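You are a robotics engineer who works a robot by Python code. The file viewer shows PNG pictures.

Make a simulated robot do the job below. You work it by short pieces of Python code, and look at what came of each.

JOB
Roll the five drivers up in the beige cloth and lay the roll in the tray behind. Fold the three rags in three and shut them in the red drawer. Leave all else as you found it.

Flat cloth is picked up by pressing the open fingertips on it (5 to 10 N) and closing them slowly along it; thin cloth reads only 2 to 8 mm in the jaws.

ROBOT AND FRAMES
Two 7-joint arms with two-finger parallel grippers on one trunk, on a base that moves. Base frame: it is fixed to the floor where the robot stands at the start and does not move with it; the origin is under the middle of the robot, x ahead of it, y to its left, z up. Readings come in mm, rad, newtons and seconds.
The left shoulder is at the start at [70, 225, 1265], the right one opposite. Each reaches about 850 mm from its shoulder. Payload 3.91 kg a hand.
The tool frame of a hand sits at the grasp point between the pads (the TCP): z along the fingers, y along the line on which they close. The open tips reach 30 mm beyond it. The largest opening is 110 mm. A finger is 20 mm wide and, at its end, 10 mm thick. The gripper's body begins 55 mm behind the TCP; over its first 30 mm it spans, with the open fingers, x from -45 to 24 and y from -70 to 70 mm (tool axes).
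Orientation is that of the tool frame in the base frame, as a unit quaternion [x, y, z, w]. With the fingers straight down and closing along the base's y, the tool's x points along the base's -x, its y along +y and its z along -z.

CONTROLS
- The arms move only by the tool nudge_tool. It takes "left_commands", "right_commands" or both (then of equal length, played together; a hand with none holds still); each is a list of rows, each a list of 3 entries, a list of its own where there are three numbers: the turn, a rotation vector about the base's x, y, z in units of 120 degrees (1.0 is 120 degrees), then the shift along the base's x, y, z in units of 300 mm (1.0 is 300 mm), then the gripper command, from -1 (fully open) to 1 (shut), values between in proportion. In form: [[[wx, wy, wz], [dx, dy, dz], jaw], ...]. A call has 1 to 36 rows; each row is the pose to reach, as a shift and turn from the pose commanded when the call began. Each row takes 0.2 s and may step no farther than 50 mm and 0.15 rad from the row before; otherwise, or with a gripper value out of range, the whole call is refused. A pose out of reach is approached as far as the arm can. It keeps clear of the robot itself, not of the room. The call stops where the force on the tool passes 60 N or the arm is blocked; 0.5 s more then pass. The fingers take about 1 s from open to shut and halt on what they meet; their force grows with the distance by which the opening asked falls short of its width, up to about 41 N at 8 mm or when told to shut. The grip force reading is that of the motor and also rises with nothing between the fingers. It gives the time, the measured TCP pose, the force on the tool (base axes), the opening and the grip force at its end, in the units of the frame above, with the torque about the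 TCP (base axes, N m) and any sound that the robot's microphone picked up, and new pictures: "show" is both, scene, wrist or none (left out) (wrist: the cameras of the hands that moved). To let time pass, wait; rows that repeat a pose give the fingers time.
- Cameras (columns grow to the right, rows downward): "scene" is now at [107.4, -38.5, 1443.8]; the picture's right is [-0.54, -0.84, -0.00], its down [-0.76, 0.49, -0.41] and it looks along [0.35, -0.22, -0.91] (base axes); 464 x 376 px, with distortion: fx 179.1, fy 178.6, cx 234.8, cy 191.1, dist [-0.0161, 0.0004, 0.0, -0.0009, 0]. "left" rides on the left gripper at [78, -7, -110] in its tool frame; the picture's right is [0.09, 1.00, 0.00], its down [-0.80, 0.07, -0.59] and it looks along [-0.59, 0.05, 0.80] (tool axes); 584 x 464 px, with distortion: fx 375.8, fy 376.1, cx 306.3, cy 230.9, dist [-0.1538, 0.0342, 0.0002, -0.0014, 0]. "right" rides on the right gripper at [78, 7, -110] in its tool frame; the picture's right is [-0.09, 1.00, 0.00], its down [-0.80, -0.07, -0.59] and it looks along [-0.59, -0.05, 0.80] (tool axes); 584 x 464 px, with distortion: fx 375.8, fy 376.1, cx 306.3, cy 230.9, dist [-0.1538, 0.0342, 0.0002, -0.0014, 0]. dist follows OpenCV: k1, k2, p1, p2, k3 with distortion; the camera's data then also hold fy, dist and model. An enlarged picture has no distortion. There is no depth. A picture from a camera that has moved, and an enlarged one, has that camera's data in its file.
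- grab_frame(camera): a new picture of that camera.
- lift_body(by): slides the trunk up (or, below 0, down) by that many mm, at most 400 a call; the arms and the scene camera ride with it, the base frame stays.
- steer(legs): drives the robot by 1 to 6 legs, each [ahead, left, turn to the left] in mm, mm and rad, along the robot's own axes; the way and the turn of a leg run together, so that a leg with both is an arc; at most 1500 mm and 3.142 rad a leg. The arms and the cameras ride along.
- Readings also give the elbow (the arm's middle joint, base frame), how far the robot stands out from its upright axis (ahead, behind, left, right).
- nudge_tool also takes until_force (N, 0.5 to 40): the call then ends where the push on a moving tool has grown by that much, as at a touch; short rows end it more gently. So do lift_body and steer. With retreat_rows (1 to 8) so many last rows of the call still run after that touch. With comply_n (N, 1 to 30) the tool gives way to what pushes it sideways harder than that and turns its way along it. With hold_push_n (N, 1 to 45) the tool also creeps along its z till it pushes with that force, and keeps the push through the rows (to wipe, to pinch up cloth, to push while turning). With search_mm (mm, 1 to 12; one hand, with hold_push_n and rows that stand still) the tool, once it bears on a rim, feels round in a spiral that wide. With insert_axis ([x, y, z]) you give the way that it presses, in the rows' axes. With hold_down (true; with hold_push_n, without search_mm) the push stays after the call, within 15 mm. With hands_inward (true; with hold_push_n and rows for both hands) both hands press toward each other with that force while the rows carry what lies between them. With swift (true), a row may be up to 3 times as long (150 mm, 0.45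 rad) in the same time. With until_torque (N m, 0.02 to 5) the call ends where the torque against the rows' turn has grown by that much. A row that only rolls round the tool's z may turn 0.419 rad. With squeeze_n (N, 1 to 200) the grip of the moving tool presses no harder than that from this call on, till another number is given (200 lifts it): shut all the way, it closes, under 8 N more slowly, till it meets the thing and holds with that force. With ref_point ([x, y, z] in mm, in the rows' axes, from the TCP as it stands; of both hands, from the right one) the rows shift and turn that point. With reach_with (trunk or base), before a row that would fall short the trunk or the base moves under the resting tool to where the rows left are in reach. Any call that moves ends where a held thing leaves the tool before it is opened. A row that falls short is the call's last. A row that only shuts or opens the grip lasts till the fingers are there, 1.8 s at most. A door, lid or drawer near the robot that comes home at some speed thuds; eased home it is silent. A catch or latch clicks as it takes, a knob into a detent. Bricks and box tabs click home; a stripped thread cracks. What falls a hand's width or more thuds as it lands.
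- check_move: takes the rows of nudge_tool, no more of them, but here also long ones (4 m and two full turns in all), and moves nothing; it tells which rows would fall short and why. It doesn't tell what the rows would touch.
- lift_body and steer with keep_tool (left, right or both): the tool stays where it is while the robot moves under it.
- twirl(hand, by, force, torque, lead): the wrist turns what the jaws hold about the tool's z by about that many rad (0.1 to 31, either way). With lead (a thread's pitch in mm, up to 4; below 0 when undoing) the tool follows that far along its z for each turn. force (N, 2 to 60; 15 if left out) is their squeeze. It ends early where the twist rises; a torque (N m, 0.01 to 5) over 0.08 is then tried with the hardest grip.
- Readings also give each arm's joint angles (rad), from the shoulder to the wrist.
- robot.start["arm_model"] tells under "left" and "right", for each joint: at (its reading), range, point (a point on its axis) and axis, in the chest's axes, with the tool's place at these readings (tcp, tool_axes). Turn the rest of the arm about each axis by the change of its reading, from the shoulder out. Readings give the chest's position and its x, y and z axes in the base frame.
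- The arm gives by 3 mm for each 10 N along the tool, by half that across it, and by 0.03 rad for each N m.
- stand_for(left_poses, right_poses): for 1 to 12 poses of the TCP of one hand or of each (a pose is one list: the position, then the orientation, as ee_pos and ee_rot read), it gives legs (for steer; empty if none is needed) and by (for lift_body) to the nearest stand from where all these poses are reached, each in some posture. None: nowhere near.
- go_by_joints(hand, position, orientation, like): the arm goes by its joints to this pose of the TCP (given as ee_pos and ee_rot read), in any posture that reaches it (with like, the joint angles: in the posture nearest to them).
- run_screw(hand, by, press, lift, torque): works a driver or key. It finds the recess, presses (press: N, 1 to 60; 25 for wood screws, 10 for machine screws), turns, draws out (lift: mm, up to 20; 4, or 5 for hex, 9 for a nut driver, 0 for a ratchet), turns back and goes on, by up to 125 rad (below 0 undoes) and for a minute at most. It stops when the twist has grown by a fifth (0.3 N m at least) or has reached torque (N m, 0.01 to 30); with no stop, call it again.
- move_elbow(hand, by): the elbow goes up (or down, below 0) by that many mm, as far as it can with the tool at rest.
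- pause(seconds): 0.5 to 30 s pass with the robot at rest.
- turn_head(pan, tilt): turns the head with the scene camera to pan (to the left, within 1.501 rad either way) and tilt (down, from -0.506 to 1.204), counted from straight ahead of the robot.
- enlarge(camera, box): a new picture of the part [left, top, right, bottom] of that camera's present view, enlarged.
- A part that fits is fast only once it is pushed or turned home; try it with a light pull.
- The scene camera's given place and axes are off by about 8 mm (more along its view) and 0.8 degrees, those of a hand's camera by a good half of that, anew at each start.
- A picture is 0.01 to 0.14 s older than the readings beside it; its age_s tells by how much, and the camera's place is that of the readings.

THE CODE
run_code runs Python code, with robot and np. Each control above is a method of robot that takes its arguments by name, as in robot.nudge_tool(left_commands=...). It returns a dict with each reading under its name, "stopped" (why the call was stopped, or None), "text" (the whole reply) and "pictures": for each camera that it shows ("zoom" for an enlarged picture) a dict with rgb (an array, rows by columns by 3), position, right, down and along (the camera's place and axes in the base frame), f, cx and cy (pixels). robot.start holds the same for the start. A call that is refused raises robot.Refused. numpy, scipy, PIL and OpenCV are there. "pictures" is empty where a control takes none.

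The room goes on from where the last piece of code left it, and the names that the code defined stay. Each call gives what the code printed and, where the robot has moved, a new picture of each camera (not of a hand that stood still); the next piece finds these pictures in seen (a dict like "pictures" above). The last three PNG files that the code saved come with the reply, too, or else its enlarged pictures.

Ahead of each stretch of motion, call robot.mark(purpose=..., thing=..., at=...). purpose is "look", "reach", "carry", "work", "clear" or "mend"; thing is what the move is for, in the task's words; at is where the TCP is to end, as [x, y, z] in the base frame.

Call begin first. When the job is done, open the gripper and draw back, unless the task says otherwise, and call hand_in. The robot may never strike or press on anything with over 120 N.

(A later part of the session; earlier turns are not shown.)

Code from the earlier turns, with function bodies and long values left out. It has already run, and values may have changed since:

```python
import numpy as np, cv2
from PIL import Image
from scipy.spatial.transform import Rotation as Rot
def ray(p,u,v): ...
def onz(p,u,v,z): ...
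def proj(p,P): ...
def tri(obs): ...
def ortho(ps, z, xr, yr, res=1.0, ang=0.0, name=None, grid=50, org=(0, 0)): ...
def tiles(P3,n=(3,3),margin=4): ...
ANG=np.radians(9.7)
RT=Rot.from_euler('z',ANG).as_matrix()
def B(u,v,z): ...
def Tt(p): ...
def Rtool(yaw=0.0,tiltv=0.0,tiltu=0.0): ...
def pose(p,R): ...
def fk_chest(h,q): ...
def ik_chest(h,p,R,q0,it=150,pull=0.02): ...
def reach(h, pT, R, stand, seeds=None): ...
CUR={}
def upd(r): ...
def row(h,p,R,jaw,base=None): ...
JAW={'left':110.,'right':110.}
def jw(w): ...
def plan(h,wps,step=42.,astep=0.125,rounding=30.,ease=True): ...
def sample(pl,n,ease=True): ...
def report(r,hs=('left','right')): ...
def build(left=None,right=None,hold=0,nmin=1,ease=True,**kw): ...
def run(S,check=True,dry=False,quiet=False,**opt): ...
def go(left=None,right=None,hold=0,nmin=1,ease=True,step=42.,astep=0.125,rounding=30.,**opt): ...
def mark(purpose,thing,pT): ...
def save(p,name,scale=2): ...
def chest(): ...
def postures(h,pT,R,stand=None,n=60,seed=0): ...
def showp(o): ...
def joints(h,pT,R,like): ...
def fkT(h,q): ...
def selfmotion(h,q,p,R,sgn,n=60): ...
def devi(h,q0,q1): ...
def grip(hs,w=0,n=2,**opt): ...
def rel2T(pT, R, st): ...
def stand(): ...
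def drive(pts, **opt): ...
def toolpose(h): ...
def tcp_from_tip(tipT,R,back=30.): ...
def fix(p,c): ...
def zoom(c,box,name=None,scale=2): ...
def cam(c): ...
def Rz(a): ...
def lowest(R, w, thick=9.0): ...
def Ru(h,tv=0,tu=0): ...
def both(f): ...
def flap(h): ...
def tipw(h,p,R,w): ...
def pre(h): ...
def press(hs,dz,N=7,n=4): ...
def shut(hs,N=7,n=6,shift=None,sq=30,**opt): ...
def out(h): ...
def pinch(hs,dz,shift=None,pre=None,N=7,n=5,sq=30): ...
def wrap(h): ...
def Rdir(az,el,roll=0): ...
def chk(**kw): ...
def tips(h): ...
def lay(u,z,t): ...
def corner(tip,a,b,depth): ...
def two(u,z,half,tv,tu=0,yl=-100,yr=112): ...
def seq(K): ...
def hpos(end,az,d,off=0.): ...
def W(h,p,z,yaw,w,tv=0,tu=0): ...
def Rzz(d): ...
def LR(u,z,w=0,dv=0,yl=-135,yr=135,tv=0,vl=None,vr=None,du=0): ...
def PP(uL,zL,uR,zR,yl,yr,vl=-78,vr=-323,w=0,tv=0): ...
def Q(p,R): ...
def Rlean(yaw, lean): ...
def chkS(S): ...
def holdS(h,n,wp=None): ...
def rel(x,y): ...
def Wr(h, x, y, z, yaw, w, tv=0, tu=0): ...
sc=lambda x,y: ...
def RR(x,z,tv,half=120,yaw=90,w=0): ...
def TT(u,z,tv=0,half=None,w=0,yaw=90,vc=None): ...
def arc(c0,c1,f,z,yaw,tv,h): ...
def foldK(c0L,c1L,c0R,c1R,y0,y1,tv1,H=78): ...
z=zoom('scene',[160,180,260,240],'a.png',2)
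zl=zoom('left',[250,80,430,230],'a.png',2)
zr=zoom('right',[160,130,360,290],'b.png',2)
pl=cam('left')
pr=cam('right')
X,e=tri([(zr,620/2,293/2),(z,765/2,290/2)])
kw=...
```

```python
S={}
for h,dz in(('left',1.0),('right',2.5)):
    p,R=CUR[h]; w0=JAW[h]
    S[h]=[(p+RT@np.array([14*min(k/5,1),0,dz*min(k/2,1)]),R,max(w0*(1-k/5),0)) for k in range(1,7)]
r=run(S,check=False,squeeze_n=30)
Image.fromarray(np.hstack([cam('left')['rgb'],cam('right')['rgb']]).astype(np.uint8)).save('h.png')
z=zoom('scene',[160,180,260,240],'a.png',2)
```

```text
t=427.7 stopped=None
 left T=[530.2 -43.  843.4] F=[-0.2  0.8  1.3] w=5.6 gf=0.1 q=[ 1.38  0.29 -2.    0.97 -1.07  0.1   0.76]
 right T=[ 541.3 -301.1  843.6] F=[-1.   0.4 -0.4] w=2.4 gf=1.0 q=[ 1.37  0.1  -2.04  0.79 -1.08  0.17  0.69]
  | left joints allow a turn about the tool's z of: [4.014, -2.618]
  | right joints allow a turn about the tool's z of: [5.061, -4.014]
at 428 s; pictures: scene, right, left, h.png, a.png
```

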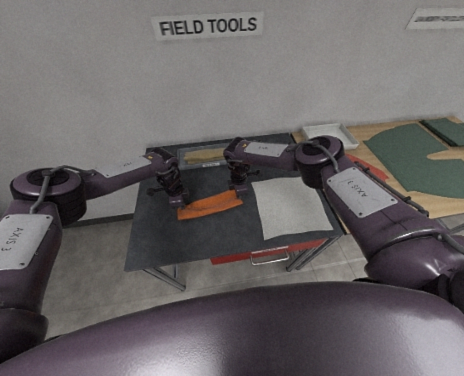

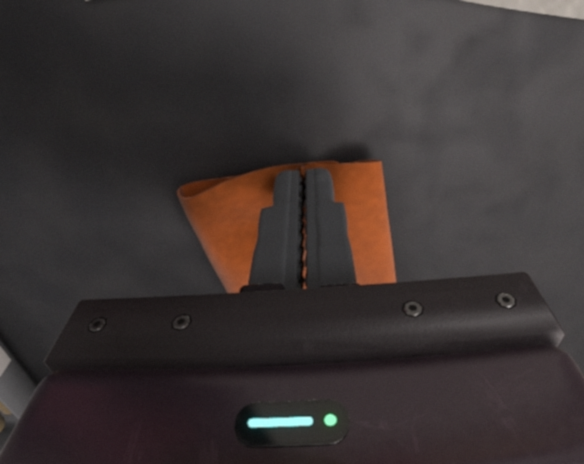

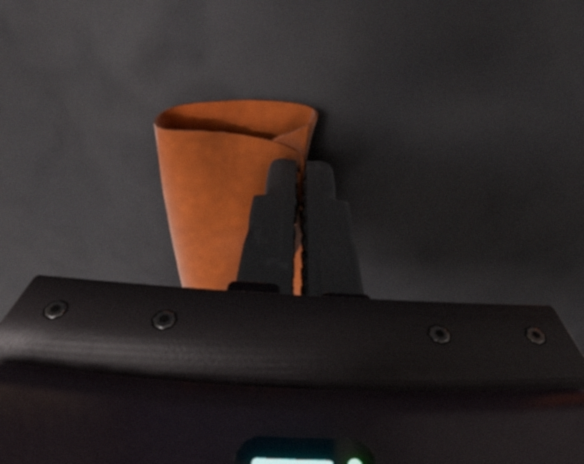

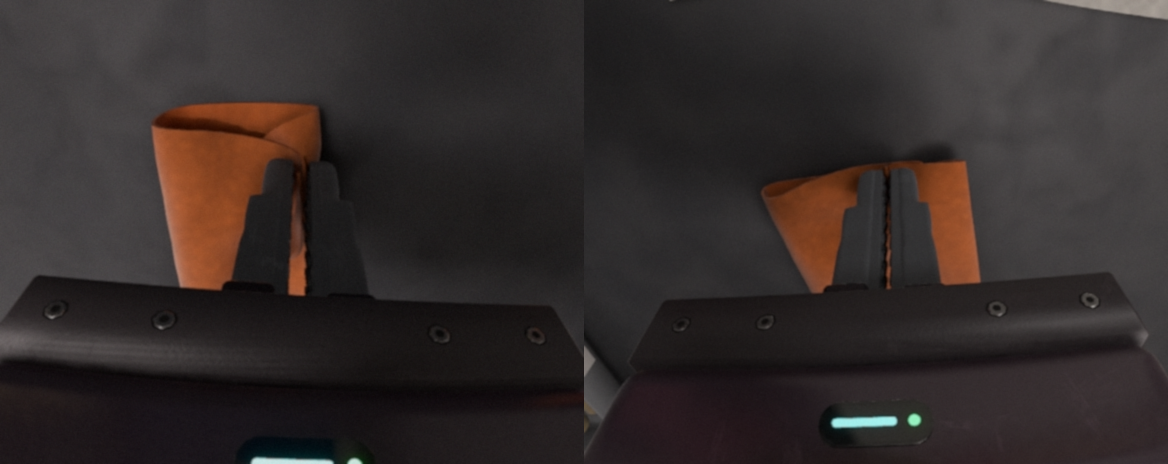

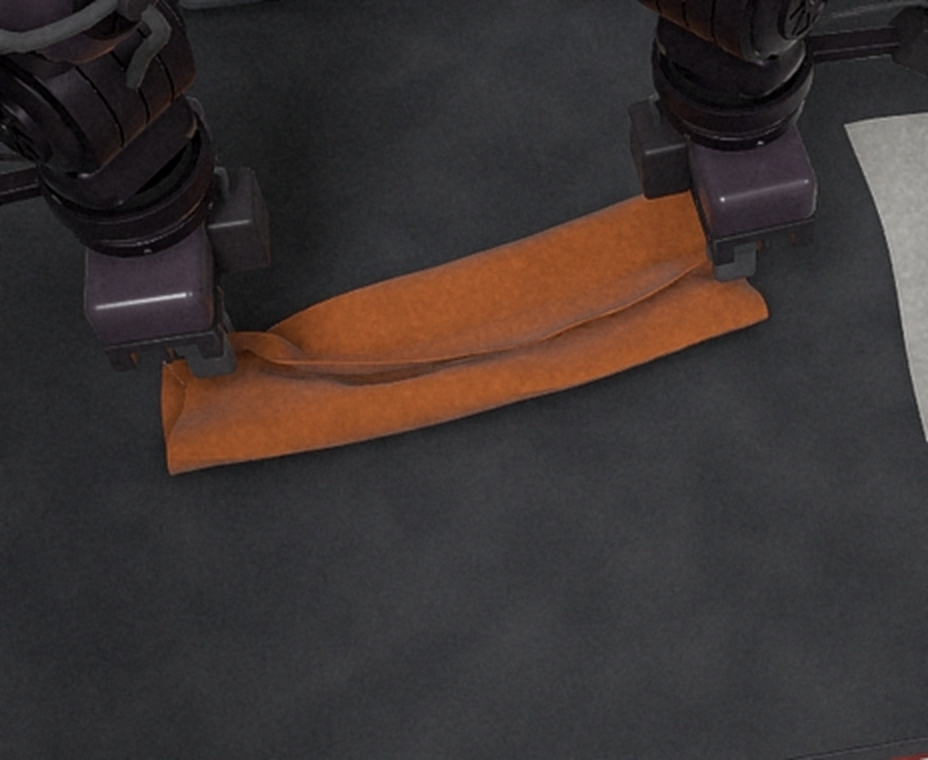

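```python
grip(['left','right'],0,n=1,squeeze_n=30)
mark('mend','orange rag',(495,-38,910))
kw=dict(left=[W('left',(515,-41),860,-90,0),W('left',(495,-39),885,-90,0)],right=[W('right',(525,-302),860,92,0),W('right',(500,-304),885,90,0)])
r=go(**kw,step=20)
Image.fromarray(np.hstack([cam('left')['rgb'],cam('right')['rgb']]).astype(np.uint8)).save('h.png')
z=zoom('scene',[160,175,260,240],'a.png',2)
```

```text
t=428.8 stopped=None
 left T=[530.6 -42.3 843.3] F=[ 0.6 -0.9  0.7] w=2.8 gf=25.0 q=[ 1.38  0.3  -2.    0.98 -1.06  0.1   0.76]
 right T=[ 541.4 -301.3  843.5] F=[-1.6  0.6 -0.3] w=1.6 gf=25.0 q=[ 1.37  0.1  -2.04  0.8  -1.07  0.16  0.69]
  | left joints allow a turn about the tool's z of: [4.014, -2.618]
  | right joints allow a turn about the tool's z of: [5.061, -4.014]
t=430.5 stopped=None
 left T=[494.9 -38.  912.6] F=[ 0.7  0.1 -1. ] w=2.8 gf=25.3 q=[ 1.53  0.48 -1.95  1.36 -1.17  0.04  0.91]
 right T=[ 499.3 -305.4  911.4] F=[-1.  -0.  -0.5] w=1.6 gf=25.4 q=[ 1.51  0.32 -1.94  1.25 -1.19  0.05  0.95]
  | left joints allow a turn about the tool's z of: [4.189, -2.269]
  | right joints allow a turn about the tool's z of: [2.269, -4.189]
at 431 s; pictures: scene, right, left, h.png, a.png
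```

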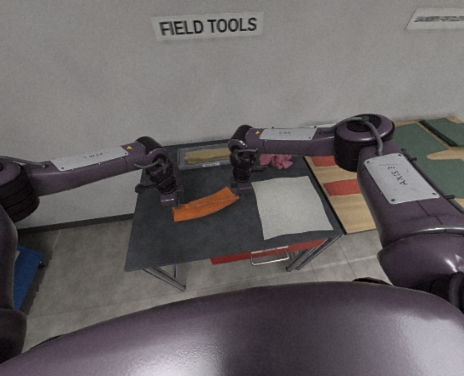

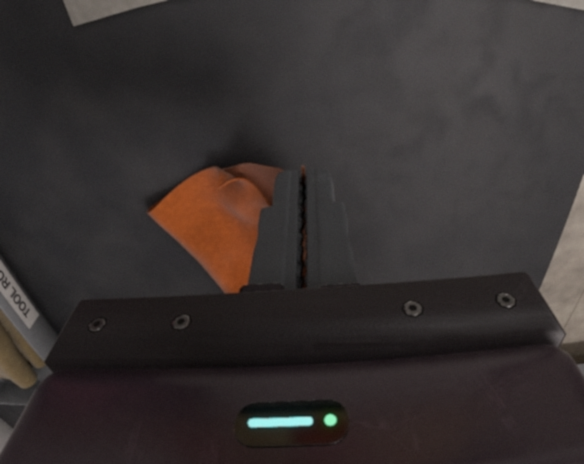

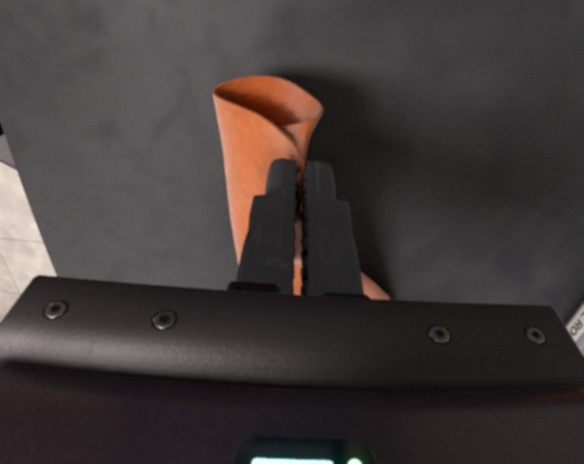

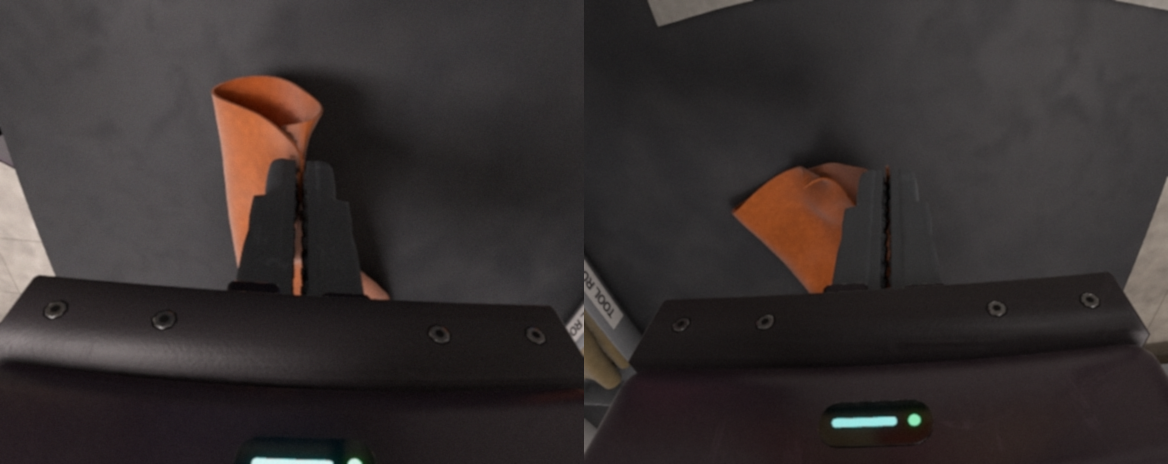

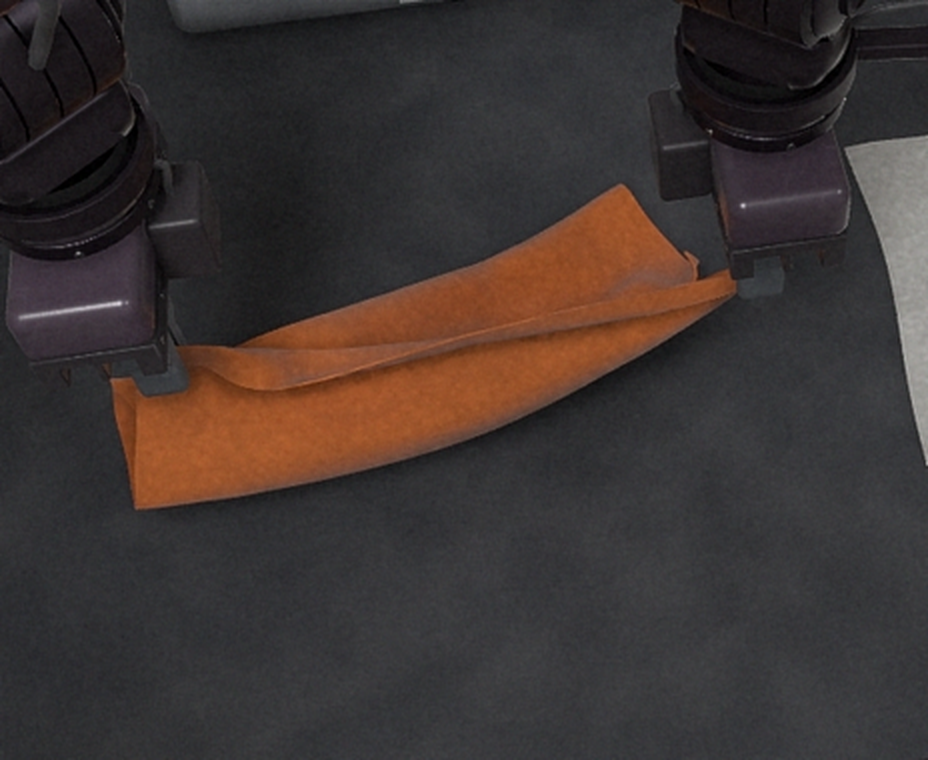

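```python
for z1,tv in((1200,20),(1200,35),(1160,20)):
    kw=dict(left=[W('left',(480,10),900,-90,30),W('left',(440,40),930,-90,40)],right=[W('right',(470,-300),1000,90,0,tv/2),W('right',(450,-270),z1,90,0,tv)])
    print(z1,tv,chk(**kw))
```

```text
1200 20 ok n=9
1200 35 ok n=9
1160 20 ok n=8
at 431 s; pictures: scene
```

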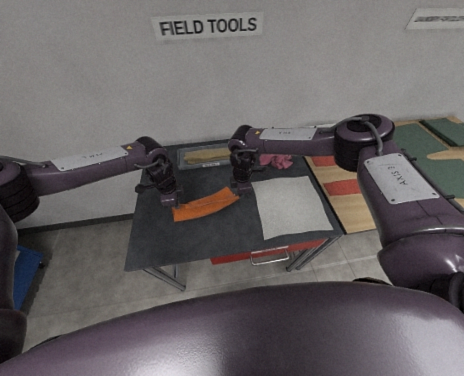

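```python
mark('mend','orange rag',(440,-235,1230))
grip(['left'],30,n=1,quiet=True)
kw=dict(left=[W('left',(480,15),905,-90,30),W('left',(440,70),940,-90,40)],right=[W('right',(480,-255),1000,90,0,10),W('right',(460,-235),1205,90,0,20)])
print(chk(**kw)); r=go(**kw,step=35)
z=zoom('scene',[150,130,300,270],'a.png',2)
pl=cam('left')
```

```text
ok n=9
t=435.6 stopped=None
 left T=[440.3  71.8 967.4] F=[-0.2  0.4 -0.8] w=40.8 gf=0.1 q=[ 1.68  0.89 -1.96  1.71 -1.26  0.01  0.82]
 right T=[ 448.9 -236.1 1228.9] F=[-0.1  0.7 -0.8] w=1.6 gf=25.2 q=[ 2.38  0.31 -1.95  1.82 -1.25  0.36  1.48]
  | left joints allow a turn about the tool's z of: [4.014, -2.269]
  | right joints allow a turn about the tool's z of: [1.571, -4.712]
at 437 s; pictures: scene, right, left, a.png
```

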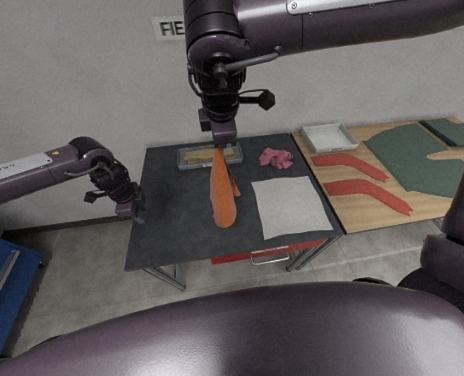

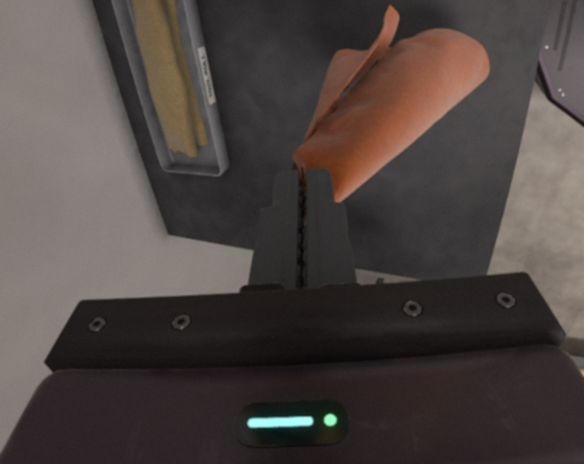

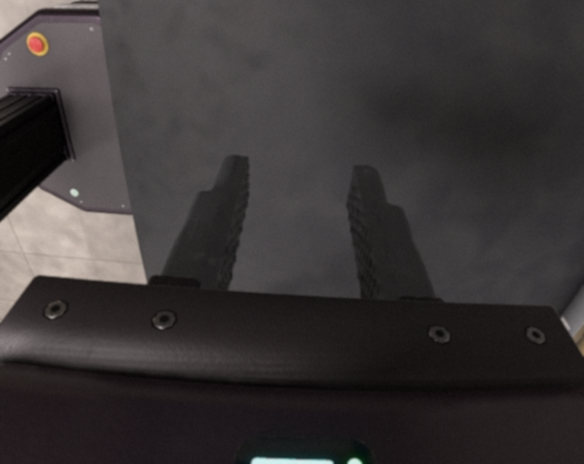

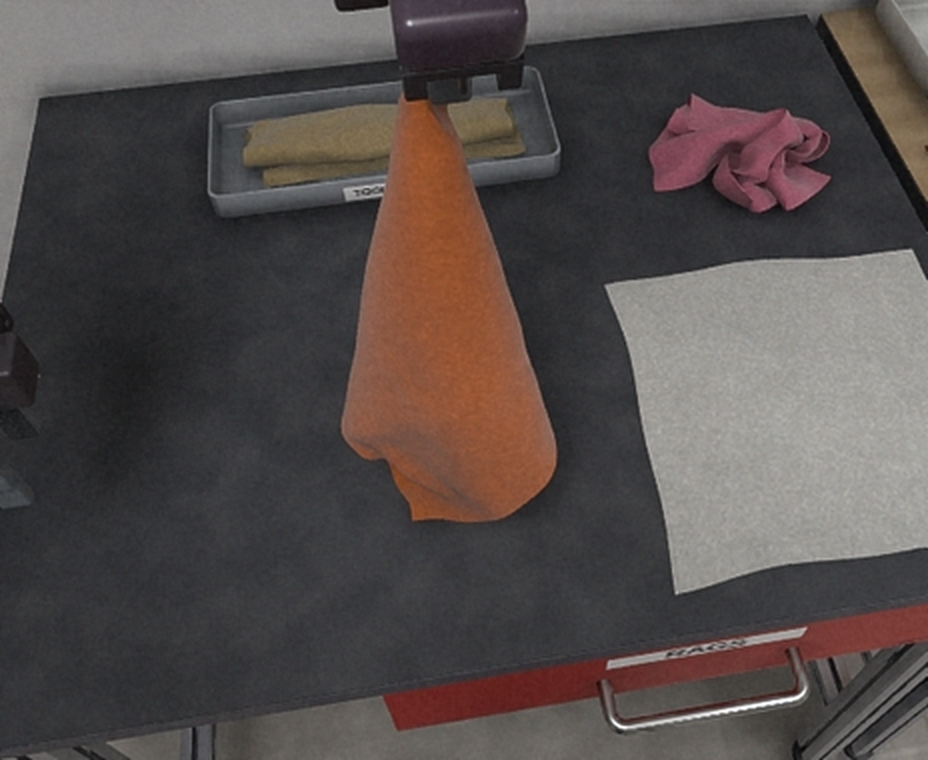

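```python
r=robot.pause(seconds=4); upd(r)
z=zoom('scene',[180,130,280,250],'a.png',2)
zr=zoom('right',[270,0,530,210],'b.png',2)
pr=cam('right')
```

```text
at 443 s; pictures: scene, a.png, b.png
```

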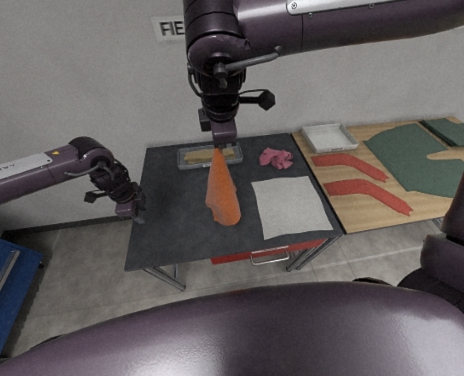

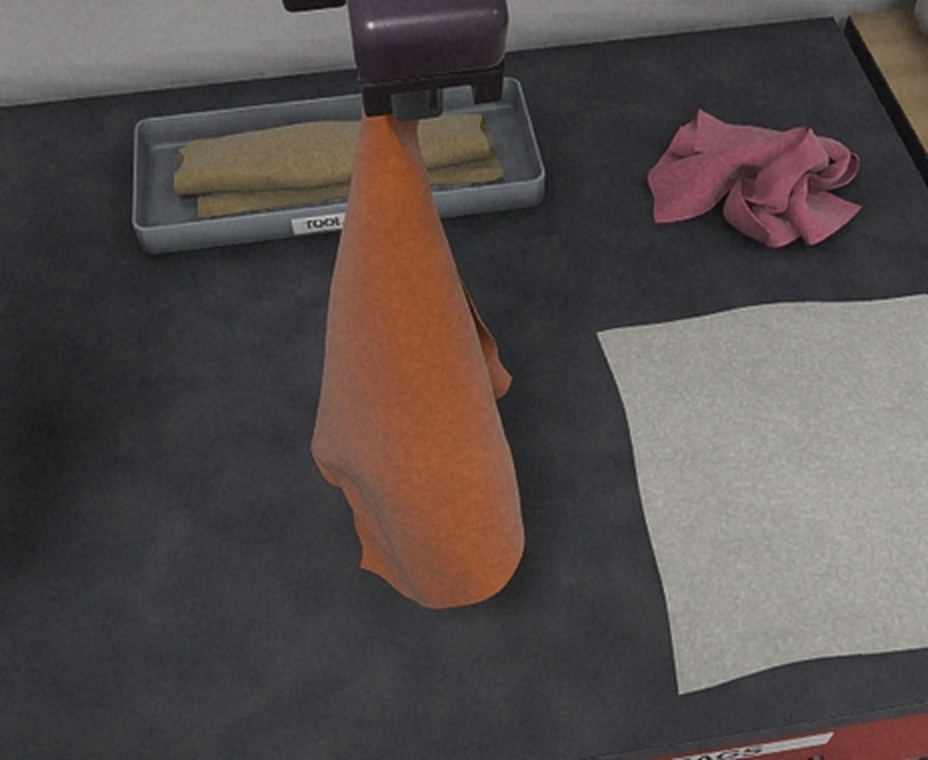

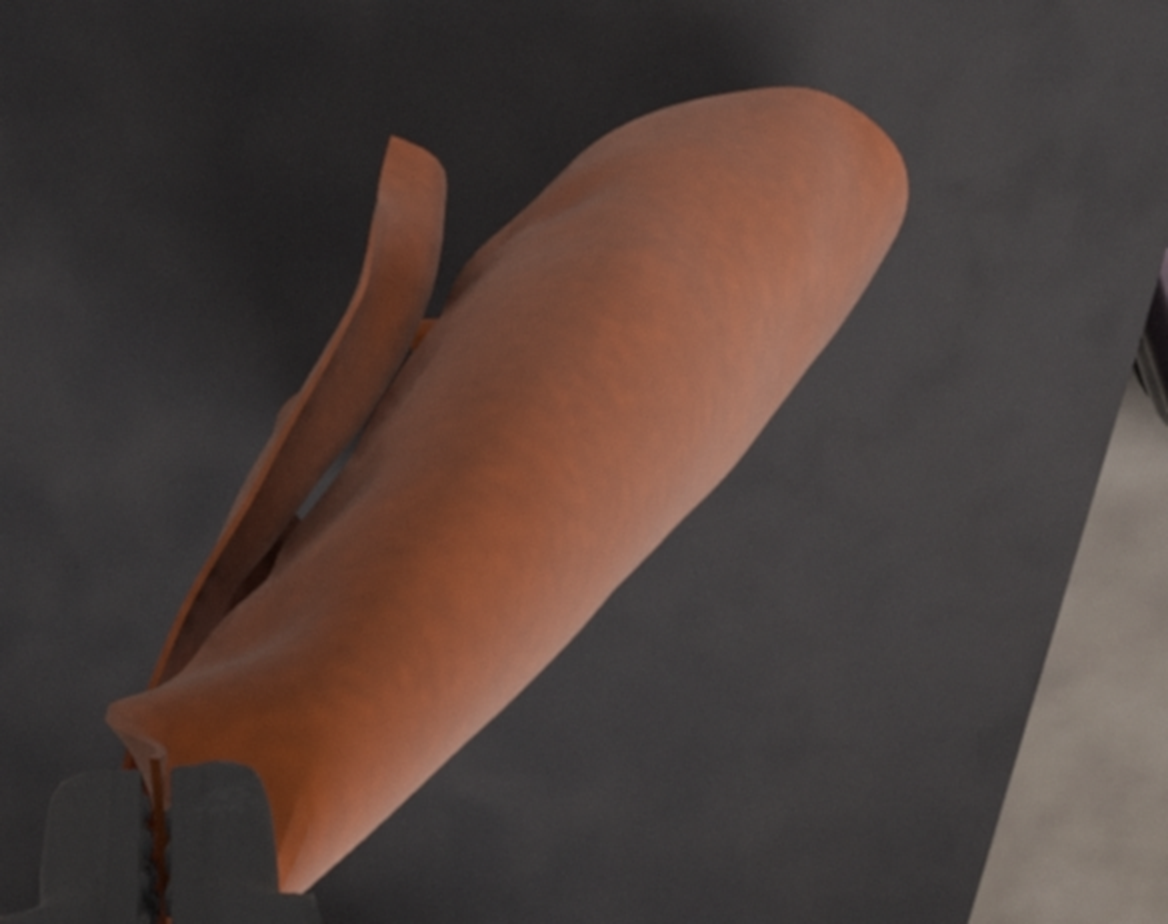

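```python
X,e=tri([(zr,392/2,137/2),(z,511/2,380/2)]); C=Tt(X); print(C,e,tips('right'))
X,e=tri([(zr,365/2,285/2),(z,487/2,325/2)]); print(Tt(X),e)
def rollS(h,ang,n):
    p,R=CUR[h]; s=(1-np.cos(np.pi*np.arange(1,n+1)/n))/2
    return [(p,R@Rot.from_euler('z',ang*x).as_matrix(),JAW[h]) for x in s]
for az,el in[(-90,-20),(-70,-20),(-60,-30),(-75,-35)]:
    RL=Rdir(az,el,0)
    tipL=np.array([455,-200,C[2]+8])-110*(RT.T@RL[:,2])
    SL=build(left=[tipw('left',tipL,RL,40)],nmin=16,astep=0.14)['left']
    S=dict(left=SL,right=rollS('right',-np.radians(170),len(SL)))
    print(az,el,len(SL),chkS(S))
```

```text
[ 496.1 -280.   929.7] [np.float64(3.7), np.float64(3.7)] [ 459.4 -237.  1200.9]
[ 483.5 -262.3 1005.3] [np.float64(4.8), np.float64(4.8)]
-90 -20 24 left | row 22: joint 5, 7 at its end (1 is at the shoulder); short by 3.0 mm and 0.052 rad
-70 -20 22 ok
-60 -30 21 ok
-75 -35 22 ok
at 443 s; pictures: scene
```

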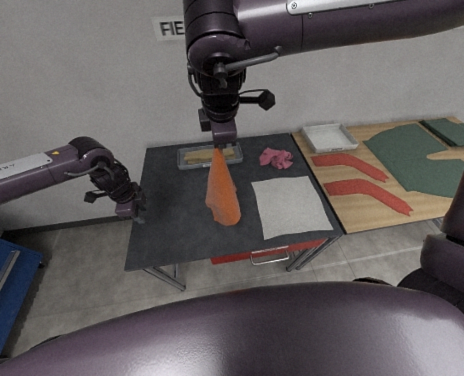

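```python
RL=Rtool(-90,0,-60)
tipL=np.array([440,-180,935.])-100*(RT.T@RL[:,2])
SL=build(left=[tipw('left',tipL,RL,44)],nmin=16,astep=0.14)['left']
S=dict(left=SL,right=rollS('right',-np.radians(160),len(SL)))
print(len(SL),chkS(S))
mark('mend','orange rag',tcp_from_tip(tipL,RL))
r=run(S)
r=robot.pause(seconds=5); upd(r)
z=zoom('scene',[160,130,280,250],'a.png',2)
pl=cam('left');pr=cam('right')
```

```text
16 ok
t=447.1 stopped=None
 left T=[440.  -67.7 999.7] F=[-0.7 -0.4  1.2] w=43.6 gf=0.1 q=[ 1.29  1.06 -1.72  1.68 -0.52  0.66  0.78]
 right T=[ 448.8 -237.  1229.1] F=[-1.1  0.8 -1.4] w=1.6 gf=25.4 q=[ 2.6   0.21 -2.2   1.86 -0.95  0.5  -1.19]
  | left joints allow a turn about the tool's z of: [4.189, -2.443]
  | right joints allow a turn about the tool's z of: [4.363, -1.92]
at 453 s; pictures: scene, right, left, a.png
```

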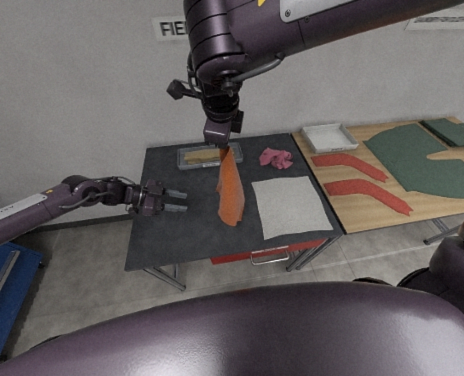

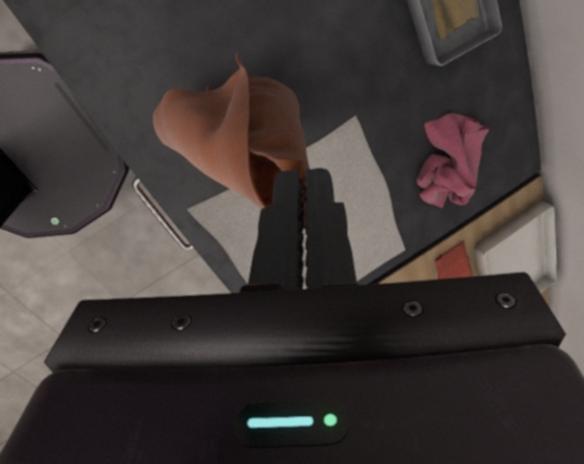

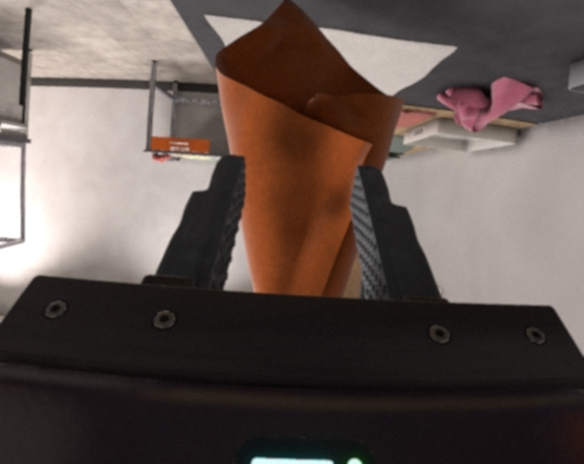

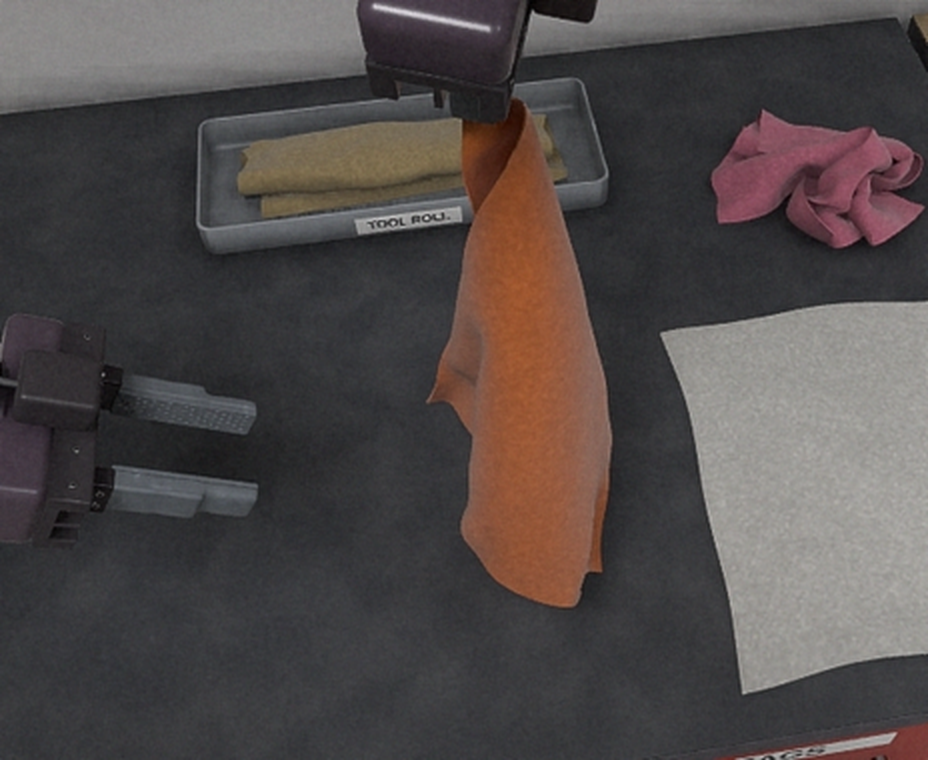

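```python
X,e=tri([(pl,371,146),(z,427/2,403/2),(pr,237,54)]); print(Tt(X),e)
import time
ims=[]
for k in range(6):
    p=cam('right'); ims.append(p['rgb'][30:230,130:330]); time.sleep(0.25)
Image.fromarray(np.vstack([np.hstack(ims[:3]),np.hstack(ims[3:])]).astype(np.uint8)).resize((1200,800),Image.LANCZOS).save('a.png')
zl=zoom('left',[200,0,460,300],'b.png',2)
```

```text
[ 486.8 -196.1  950.9] [np.float64(4.8), np.float64(10.0), np.float64(6.7)]
at 453 s; pictures: a.png, b.png
```

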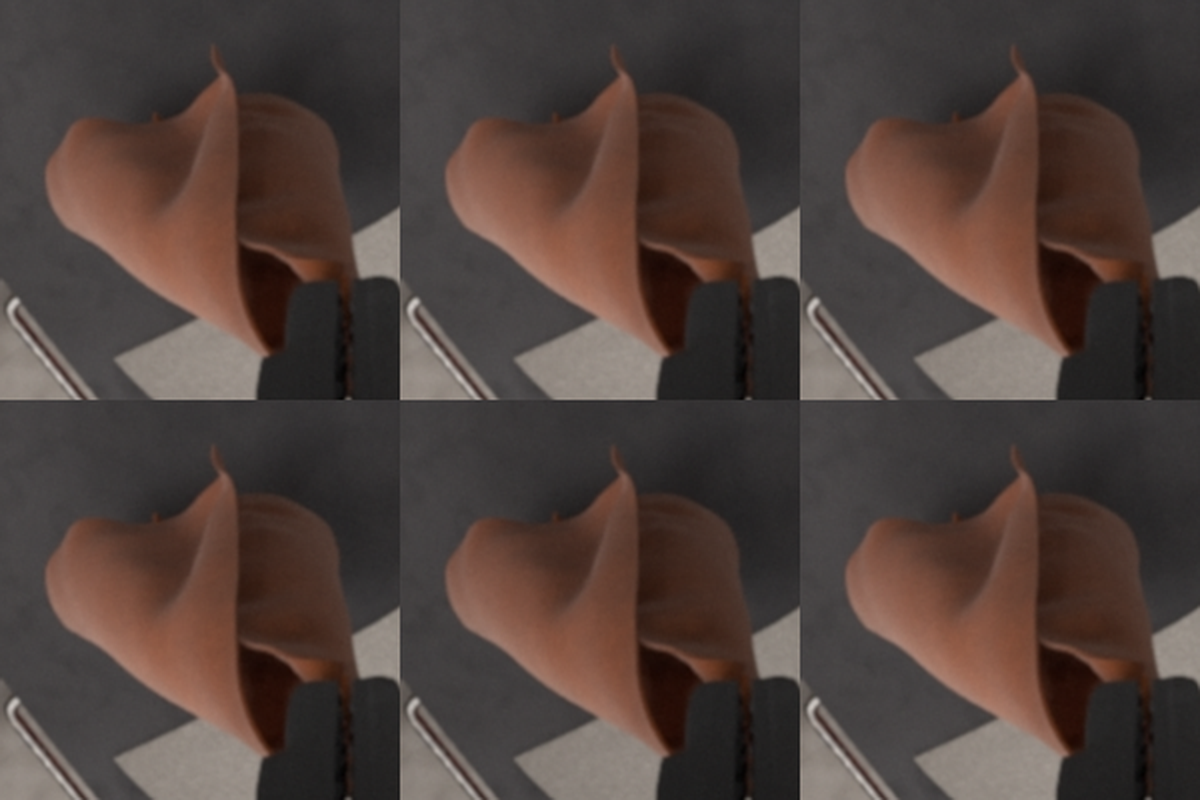

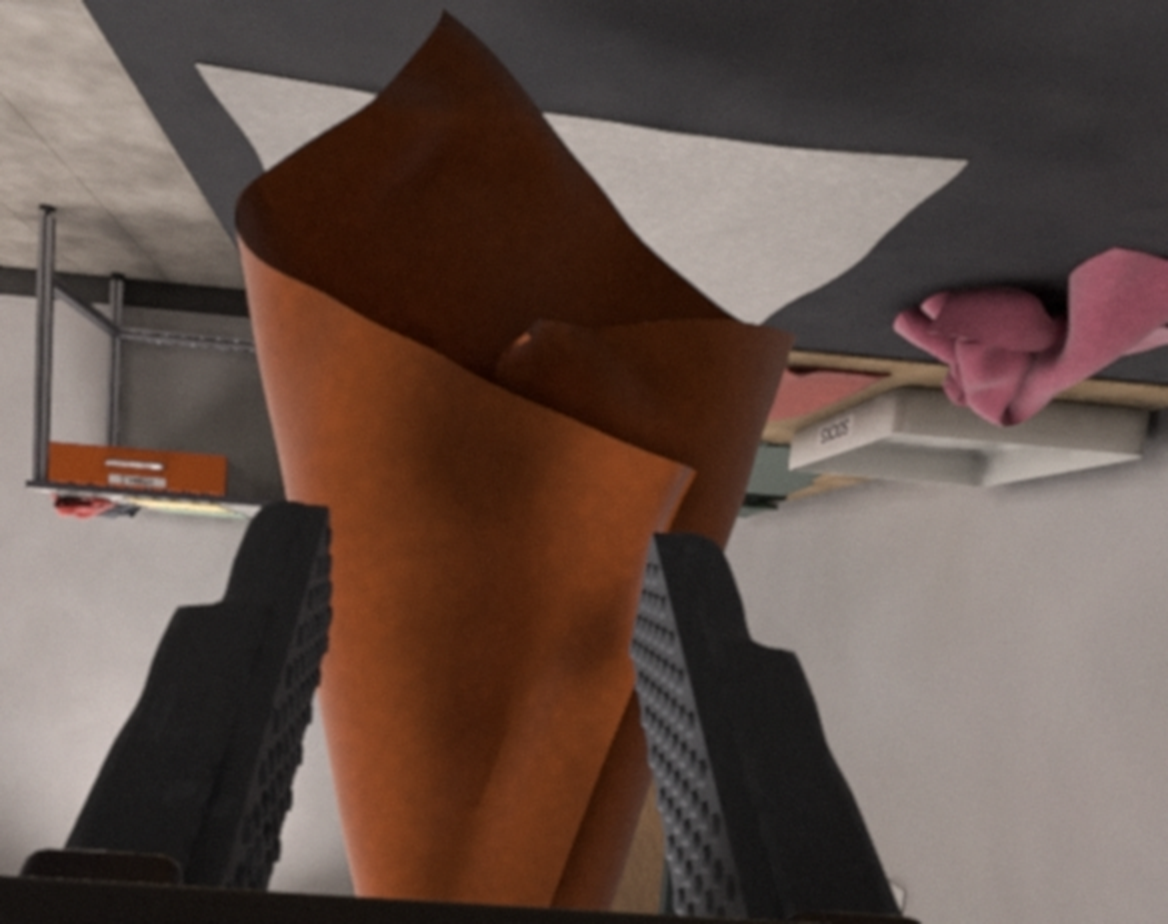

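```python
pr=cam('right')
zr=zoom('right',[140,30,340,210],'a.png',2)
X,e=tri([(zl,695/2,470/2),(pr,236.5,52.5)]); C=Tt(X); print('corner',C,e)
X,e=tri([(zl,695/2,470/2),(z,427/2,403/2)]); print('corner',Tt(X),e)
print('flap',[Tt(onz(pr,x,y,C[2]-dz)) for x,y,dz in[(242,67,-15),(232,76,5),(222,86,12),(205,91,22),(170,89,40)]])
print('inner',[Tt(onz(pr,x,y,930)) for x,y in[(252,77),(275,80),(296,100)]])
```

```text
corner [ 491.  -199.7  953. ] [np.float64(0.3), np.float64(0.3)]
corner [ 483.8 -190.6  950.7] [np.float64(6.1), np.float64(6.1)]
flap [array([ 487.5, -211.9,  968. ]), array([ 476.6, -217.1,  948. ]), array([ 463.4, -221.5,  941. ]), array([ 446.1, -218.4,  931. ]), array([ 416. , -200.3,  913. ])]
inner [array([ 495.7, -230.9,  930. ]), array([ 515.8, -245.8,  930. ]), array([ 526.4, -276.3,  930. ])]
at 453 s; pictures: a.png
```

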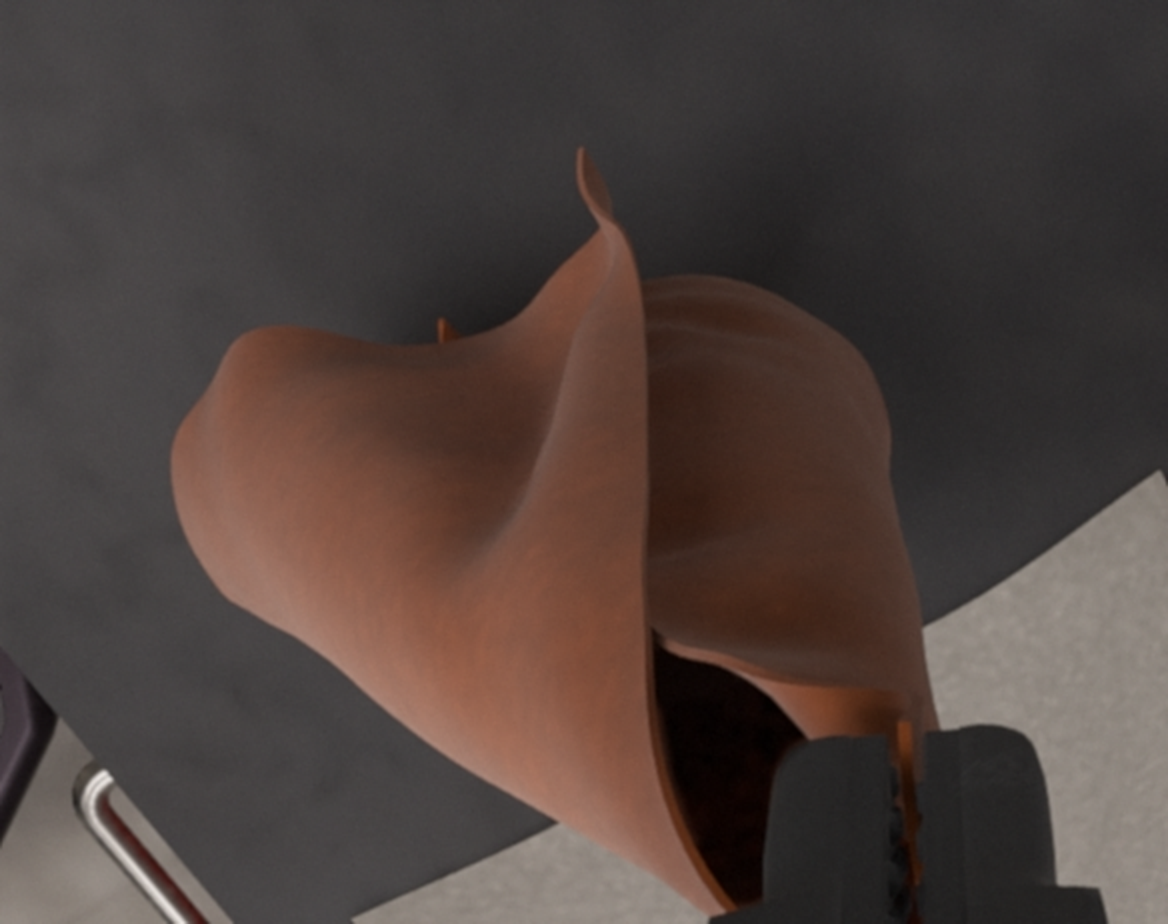

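```python
RL=Rzz(-10)@Rtool(-90,0,-62)
d=RT.T@RL[:,2]; tg=np.array([488,-216,955.])
mark('mend','orange rag',tcp_from_tip(tg,RL))
kw=dict(left=[tipw('left',tg-45*d,RL,32),tipw('left',tg,RL,32)])
print(chk(**kw)); r=go(**kw,step=25,rounding=10)
z=zoom('scene',[190,160,250,215],'a.png',2)
```

```text
ok n=5
t=454.8 stopped=None
 left T=[ 492.1 -190.2  969.3] F=[-0.5 -0.4  4.4] w=33.6 gf=0.0 q=[ 1.29  0.58 -1.76  1.26 -0.5   0.78  0.76]
  | left joints allow a turn about the tool's z of: [4.538, -2.967]
at 455 s; pictures: scene, left, a.png
```

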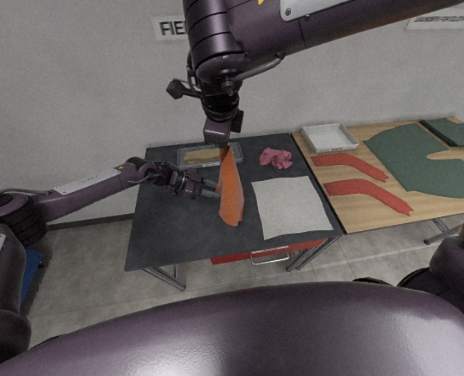

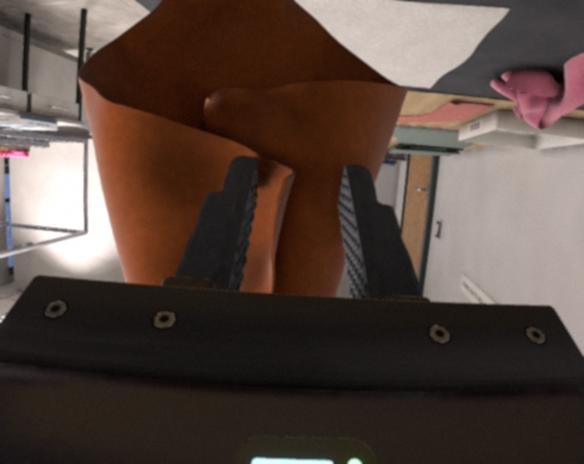

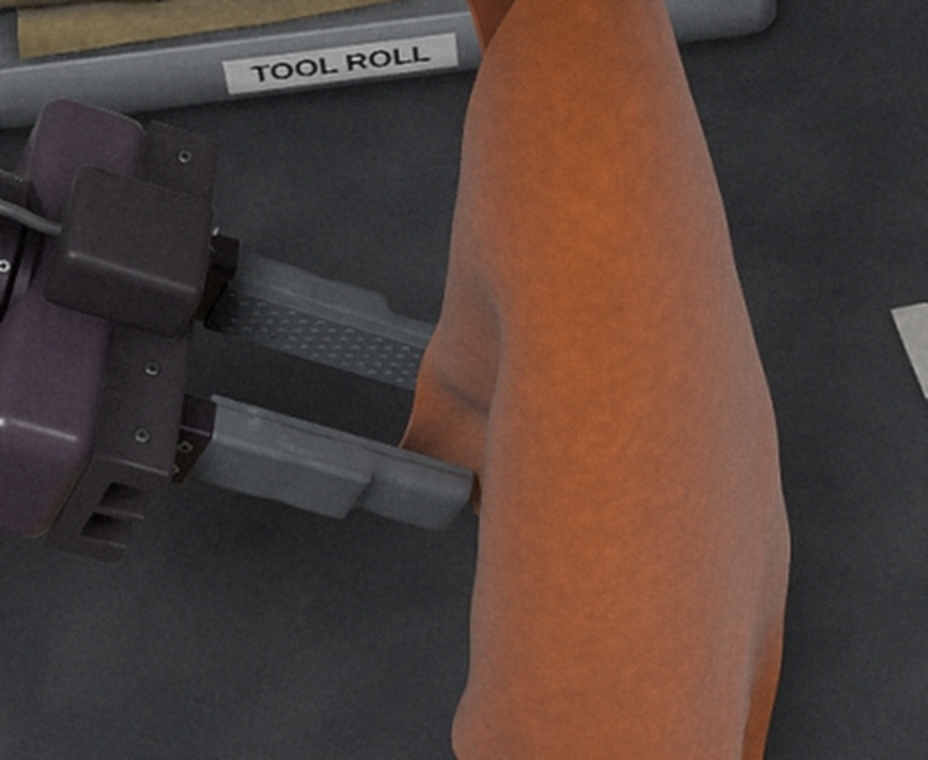

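```python
p,R=CUR['left']
r=run({'left':[(p+RT@np.array([-3*min(k/3,1),0,0]),R,w) for k,w in zip(range(1,5),(22,10,0,0))]},check=False,squeeze_n=30)
r=grip(['left'],0,n=1)
VC=-185
kw=dict(left=[tipw('left',(478,-150,1000),Rtool(-95,0,-45),0),tipw('left',(455,-85,1075),Rtool(-90,5,-20),0),W('left',(440,VC+126),1130,-90,0,10)],
        right=[W('right',(455,-250),1185,195,0,18),W('right',(448,-280),1160,140,0,14),W('right',(440,VC-126),1130,90,0,10)])
S=build(**kw,astep=0.14)
print(chkS(S),len(S['left']),[int(np.linalg.norm((a[0]+30*a[1][:,2])-(b[0]+30*b[1][:,2]))) for a,b in zip(S['left'],S['right'])])
```

```text
t=456.7 stopped=None
 left T=[ 489.6 -190.4  969.5] F=[-1.9 -1.2  3. ] w=2.0 gf=41.4 q=[ 1.28  0.58 -1.76  1.28 -0.5   0.77  0.77]
  | left joints allow a turn about the tool's z of: [4.538, -2.793]
t=457.4 stopped=None
 left T=[ 489.6 -190.3  969.6] F=[-1.2 -2.6  3.2] w=2.0 gf=25.4 q=[ 1.29  0.58 -1.76  1.28 -0.51  0.77  0.77]
  | left joints allow a turn about the tool's z of: [4.538, -2.793]
ok 21 [242, 234, 227, 221, 216, 212, 207, 204, 201, 200, 200, 203, 206, 210, 215, 220, 225, 232, 239, 248, 251]
at 458 s; pictures: scene, left
```

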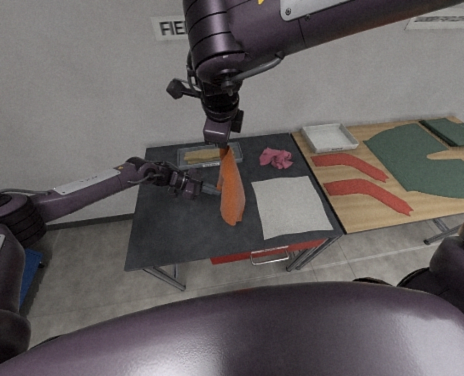

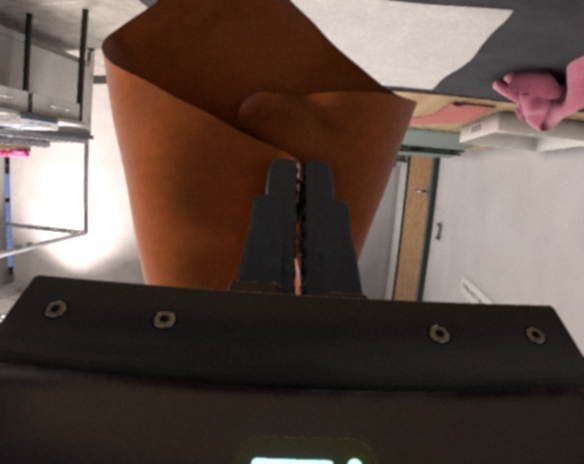

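```python
mark('mend','orange rag',(435,VC+126,1160))
r=run(S)
z=zoom('scene',[140,125,290,245],'a.png',2)
```

```text
t=462.9 stopped=None
 left T=[ 434.8  -59.8 1160.4] F=[ 0.8  0.3 -0.2] w=2.0 gf=25.2 q=[ 2.18  0.64 -1.94  1.94 -1.35  0.28  1.28]
 right T=[ 434.8 -312.4 1159.9] F=[-1.5  0.2 -0.4] w=1.6 gf=25.4 q=[ 2.25  0.52 -2.03  1.92 -1.25  0.34  1.34]
  | left joints allow a turn about the tool's z of: [4.363, -1.745]
  | right joints allow a turn about the tool's z of: [1.745, -4.538]
at 463 s; pictures: scene, right, left, a.png
```

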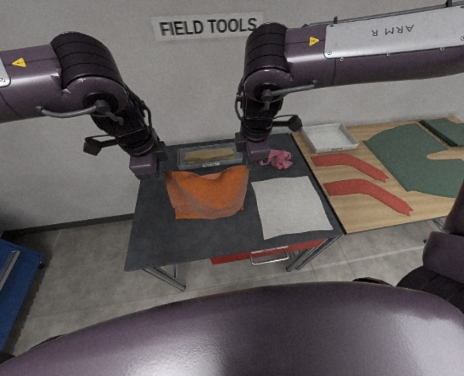

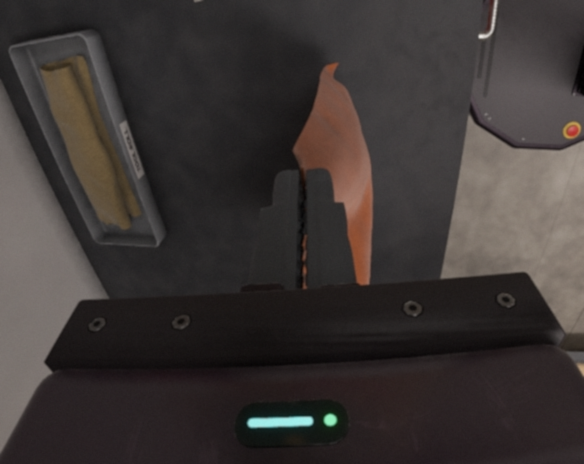

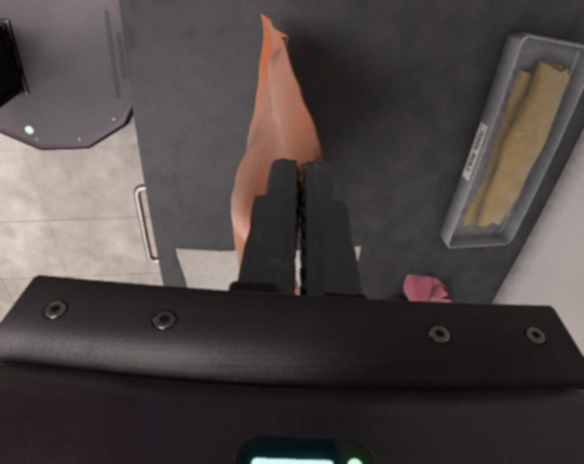

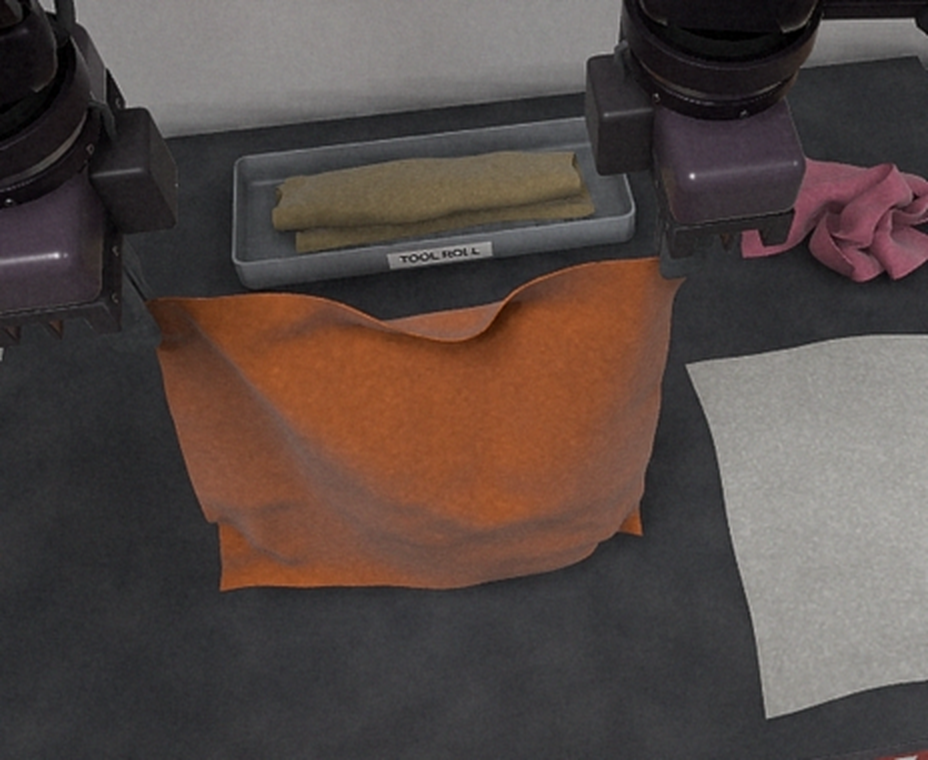

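```python
VC=-168; HALF=136
mark('work','orange rag',(256,VC+HALF,1060))
K=[TT(360,1130,5,half=132),TT(262,1122,0),TT(256,1060,0)]
r=go(**seq(K),step=30)
z=zoom('scene',[130,160,320,310],'a.png',2)
```

```text
t=466.1 stopped=None
 left T=[ 256.4  -32.1 1090.7] F=[1.2 0.1 1.6] w=2.0 gf=24.9 q=[ 2.06  0.9  -1.87  2.52 -1.38  0.25  1.61]
 right T=[ 256.3 -304.2 1090.5] F=[-1.6 -0.2 -0.8] w=1.6 gf=25.0 q=[ 2.19  0.6  -1.97  2.44 -1.16  0.3   1.79]
  | left joints allow a turn about the tool's z of: [4.538, -1.396]
  | right joints allow a turn about the tool's z of: [1.222, -4.887]
at 466 s; pictures: scene, right, left, a.png
```

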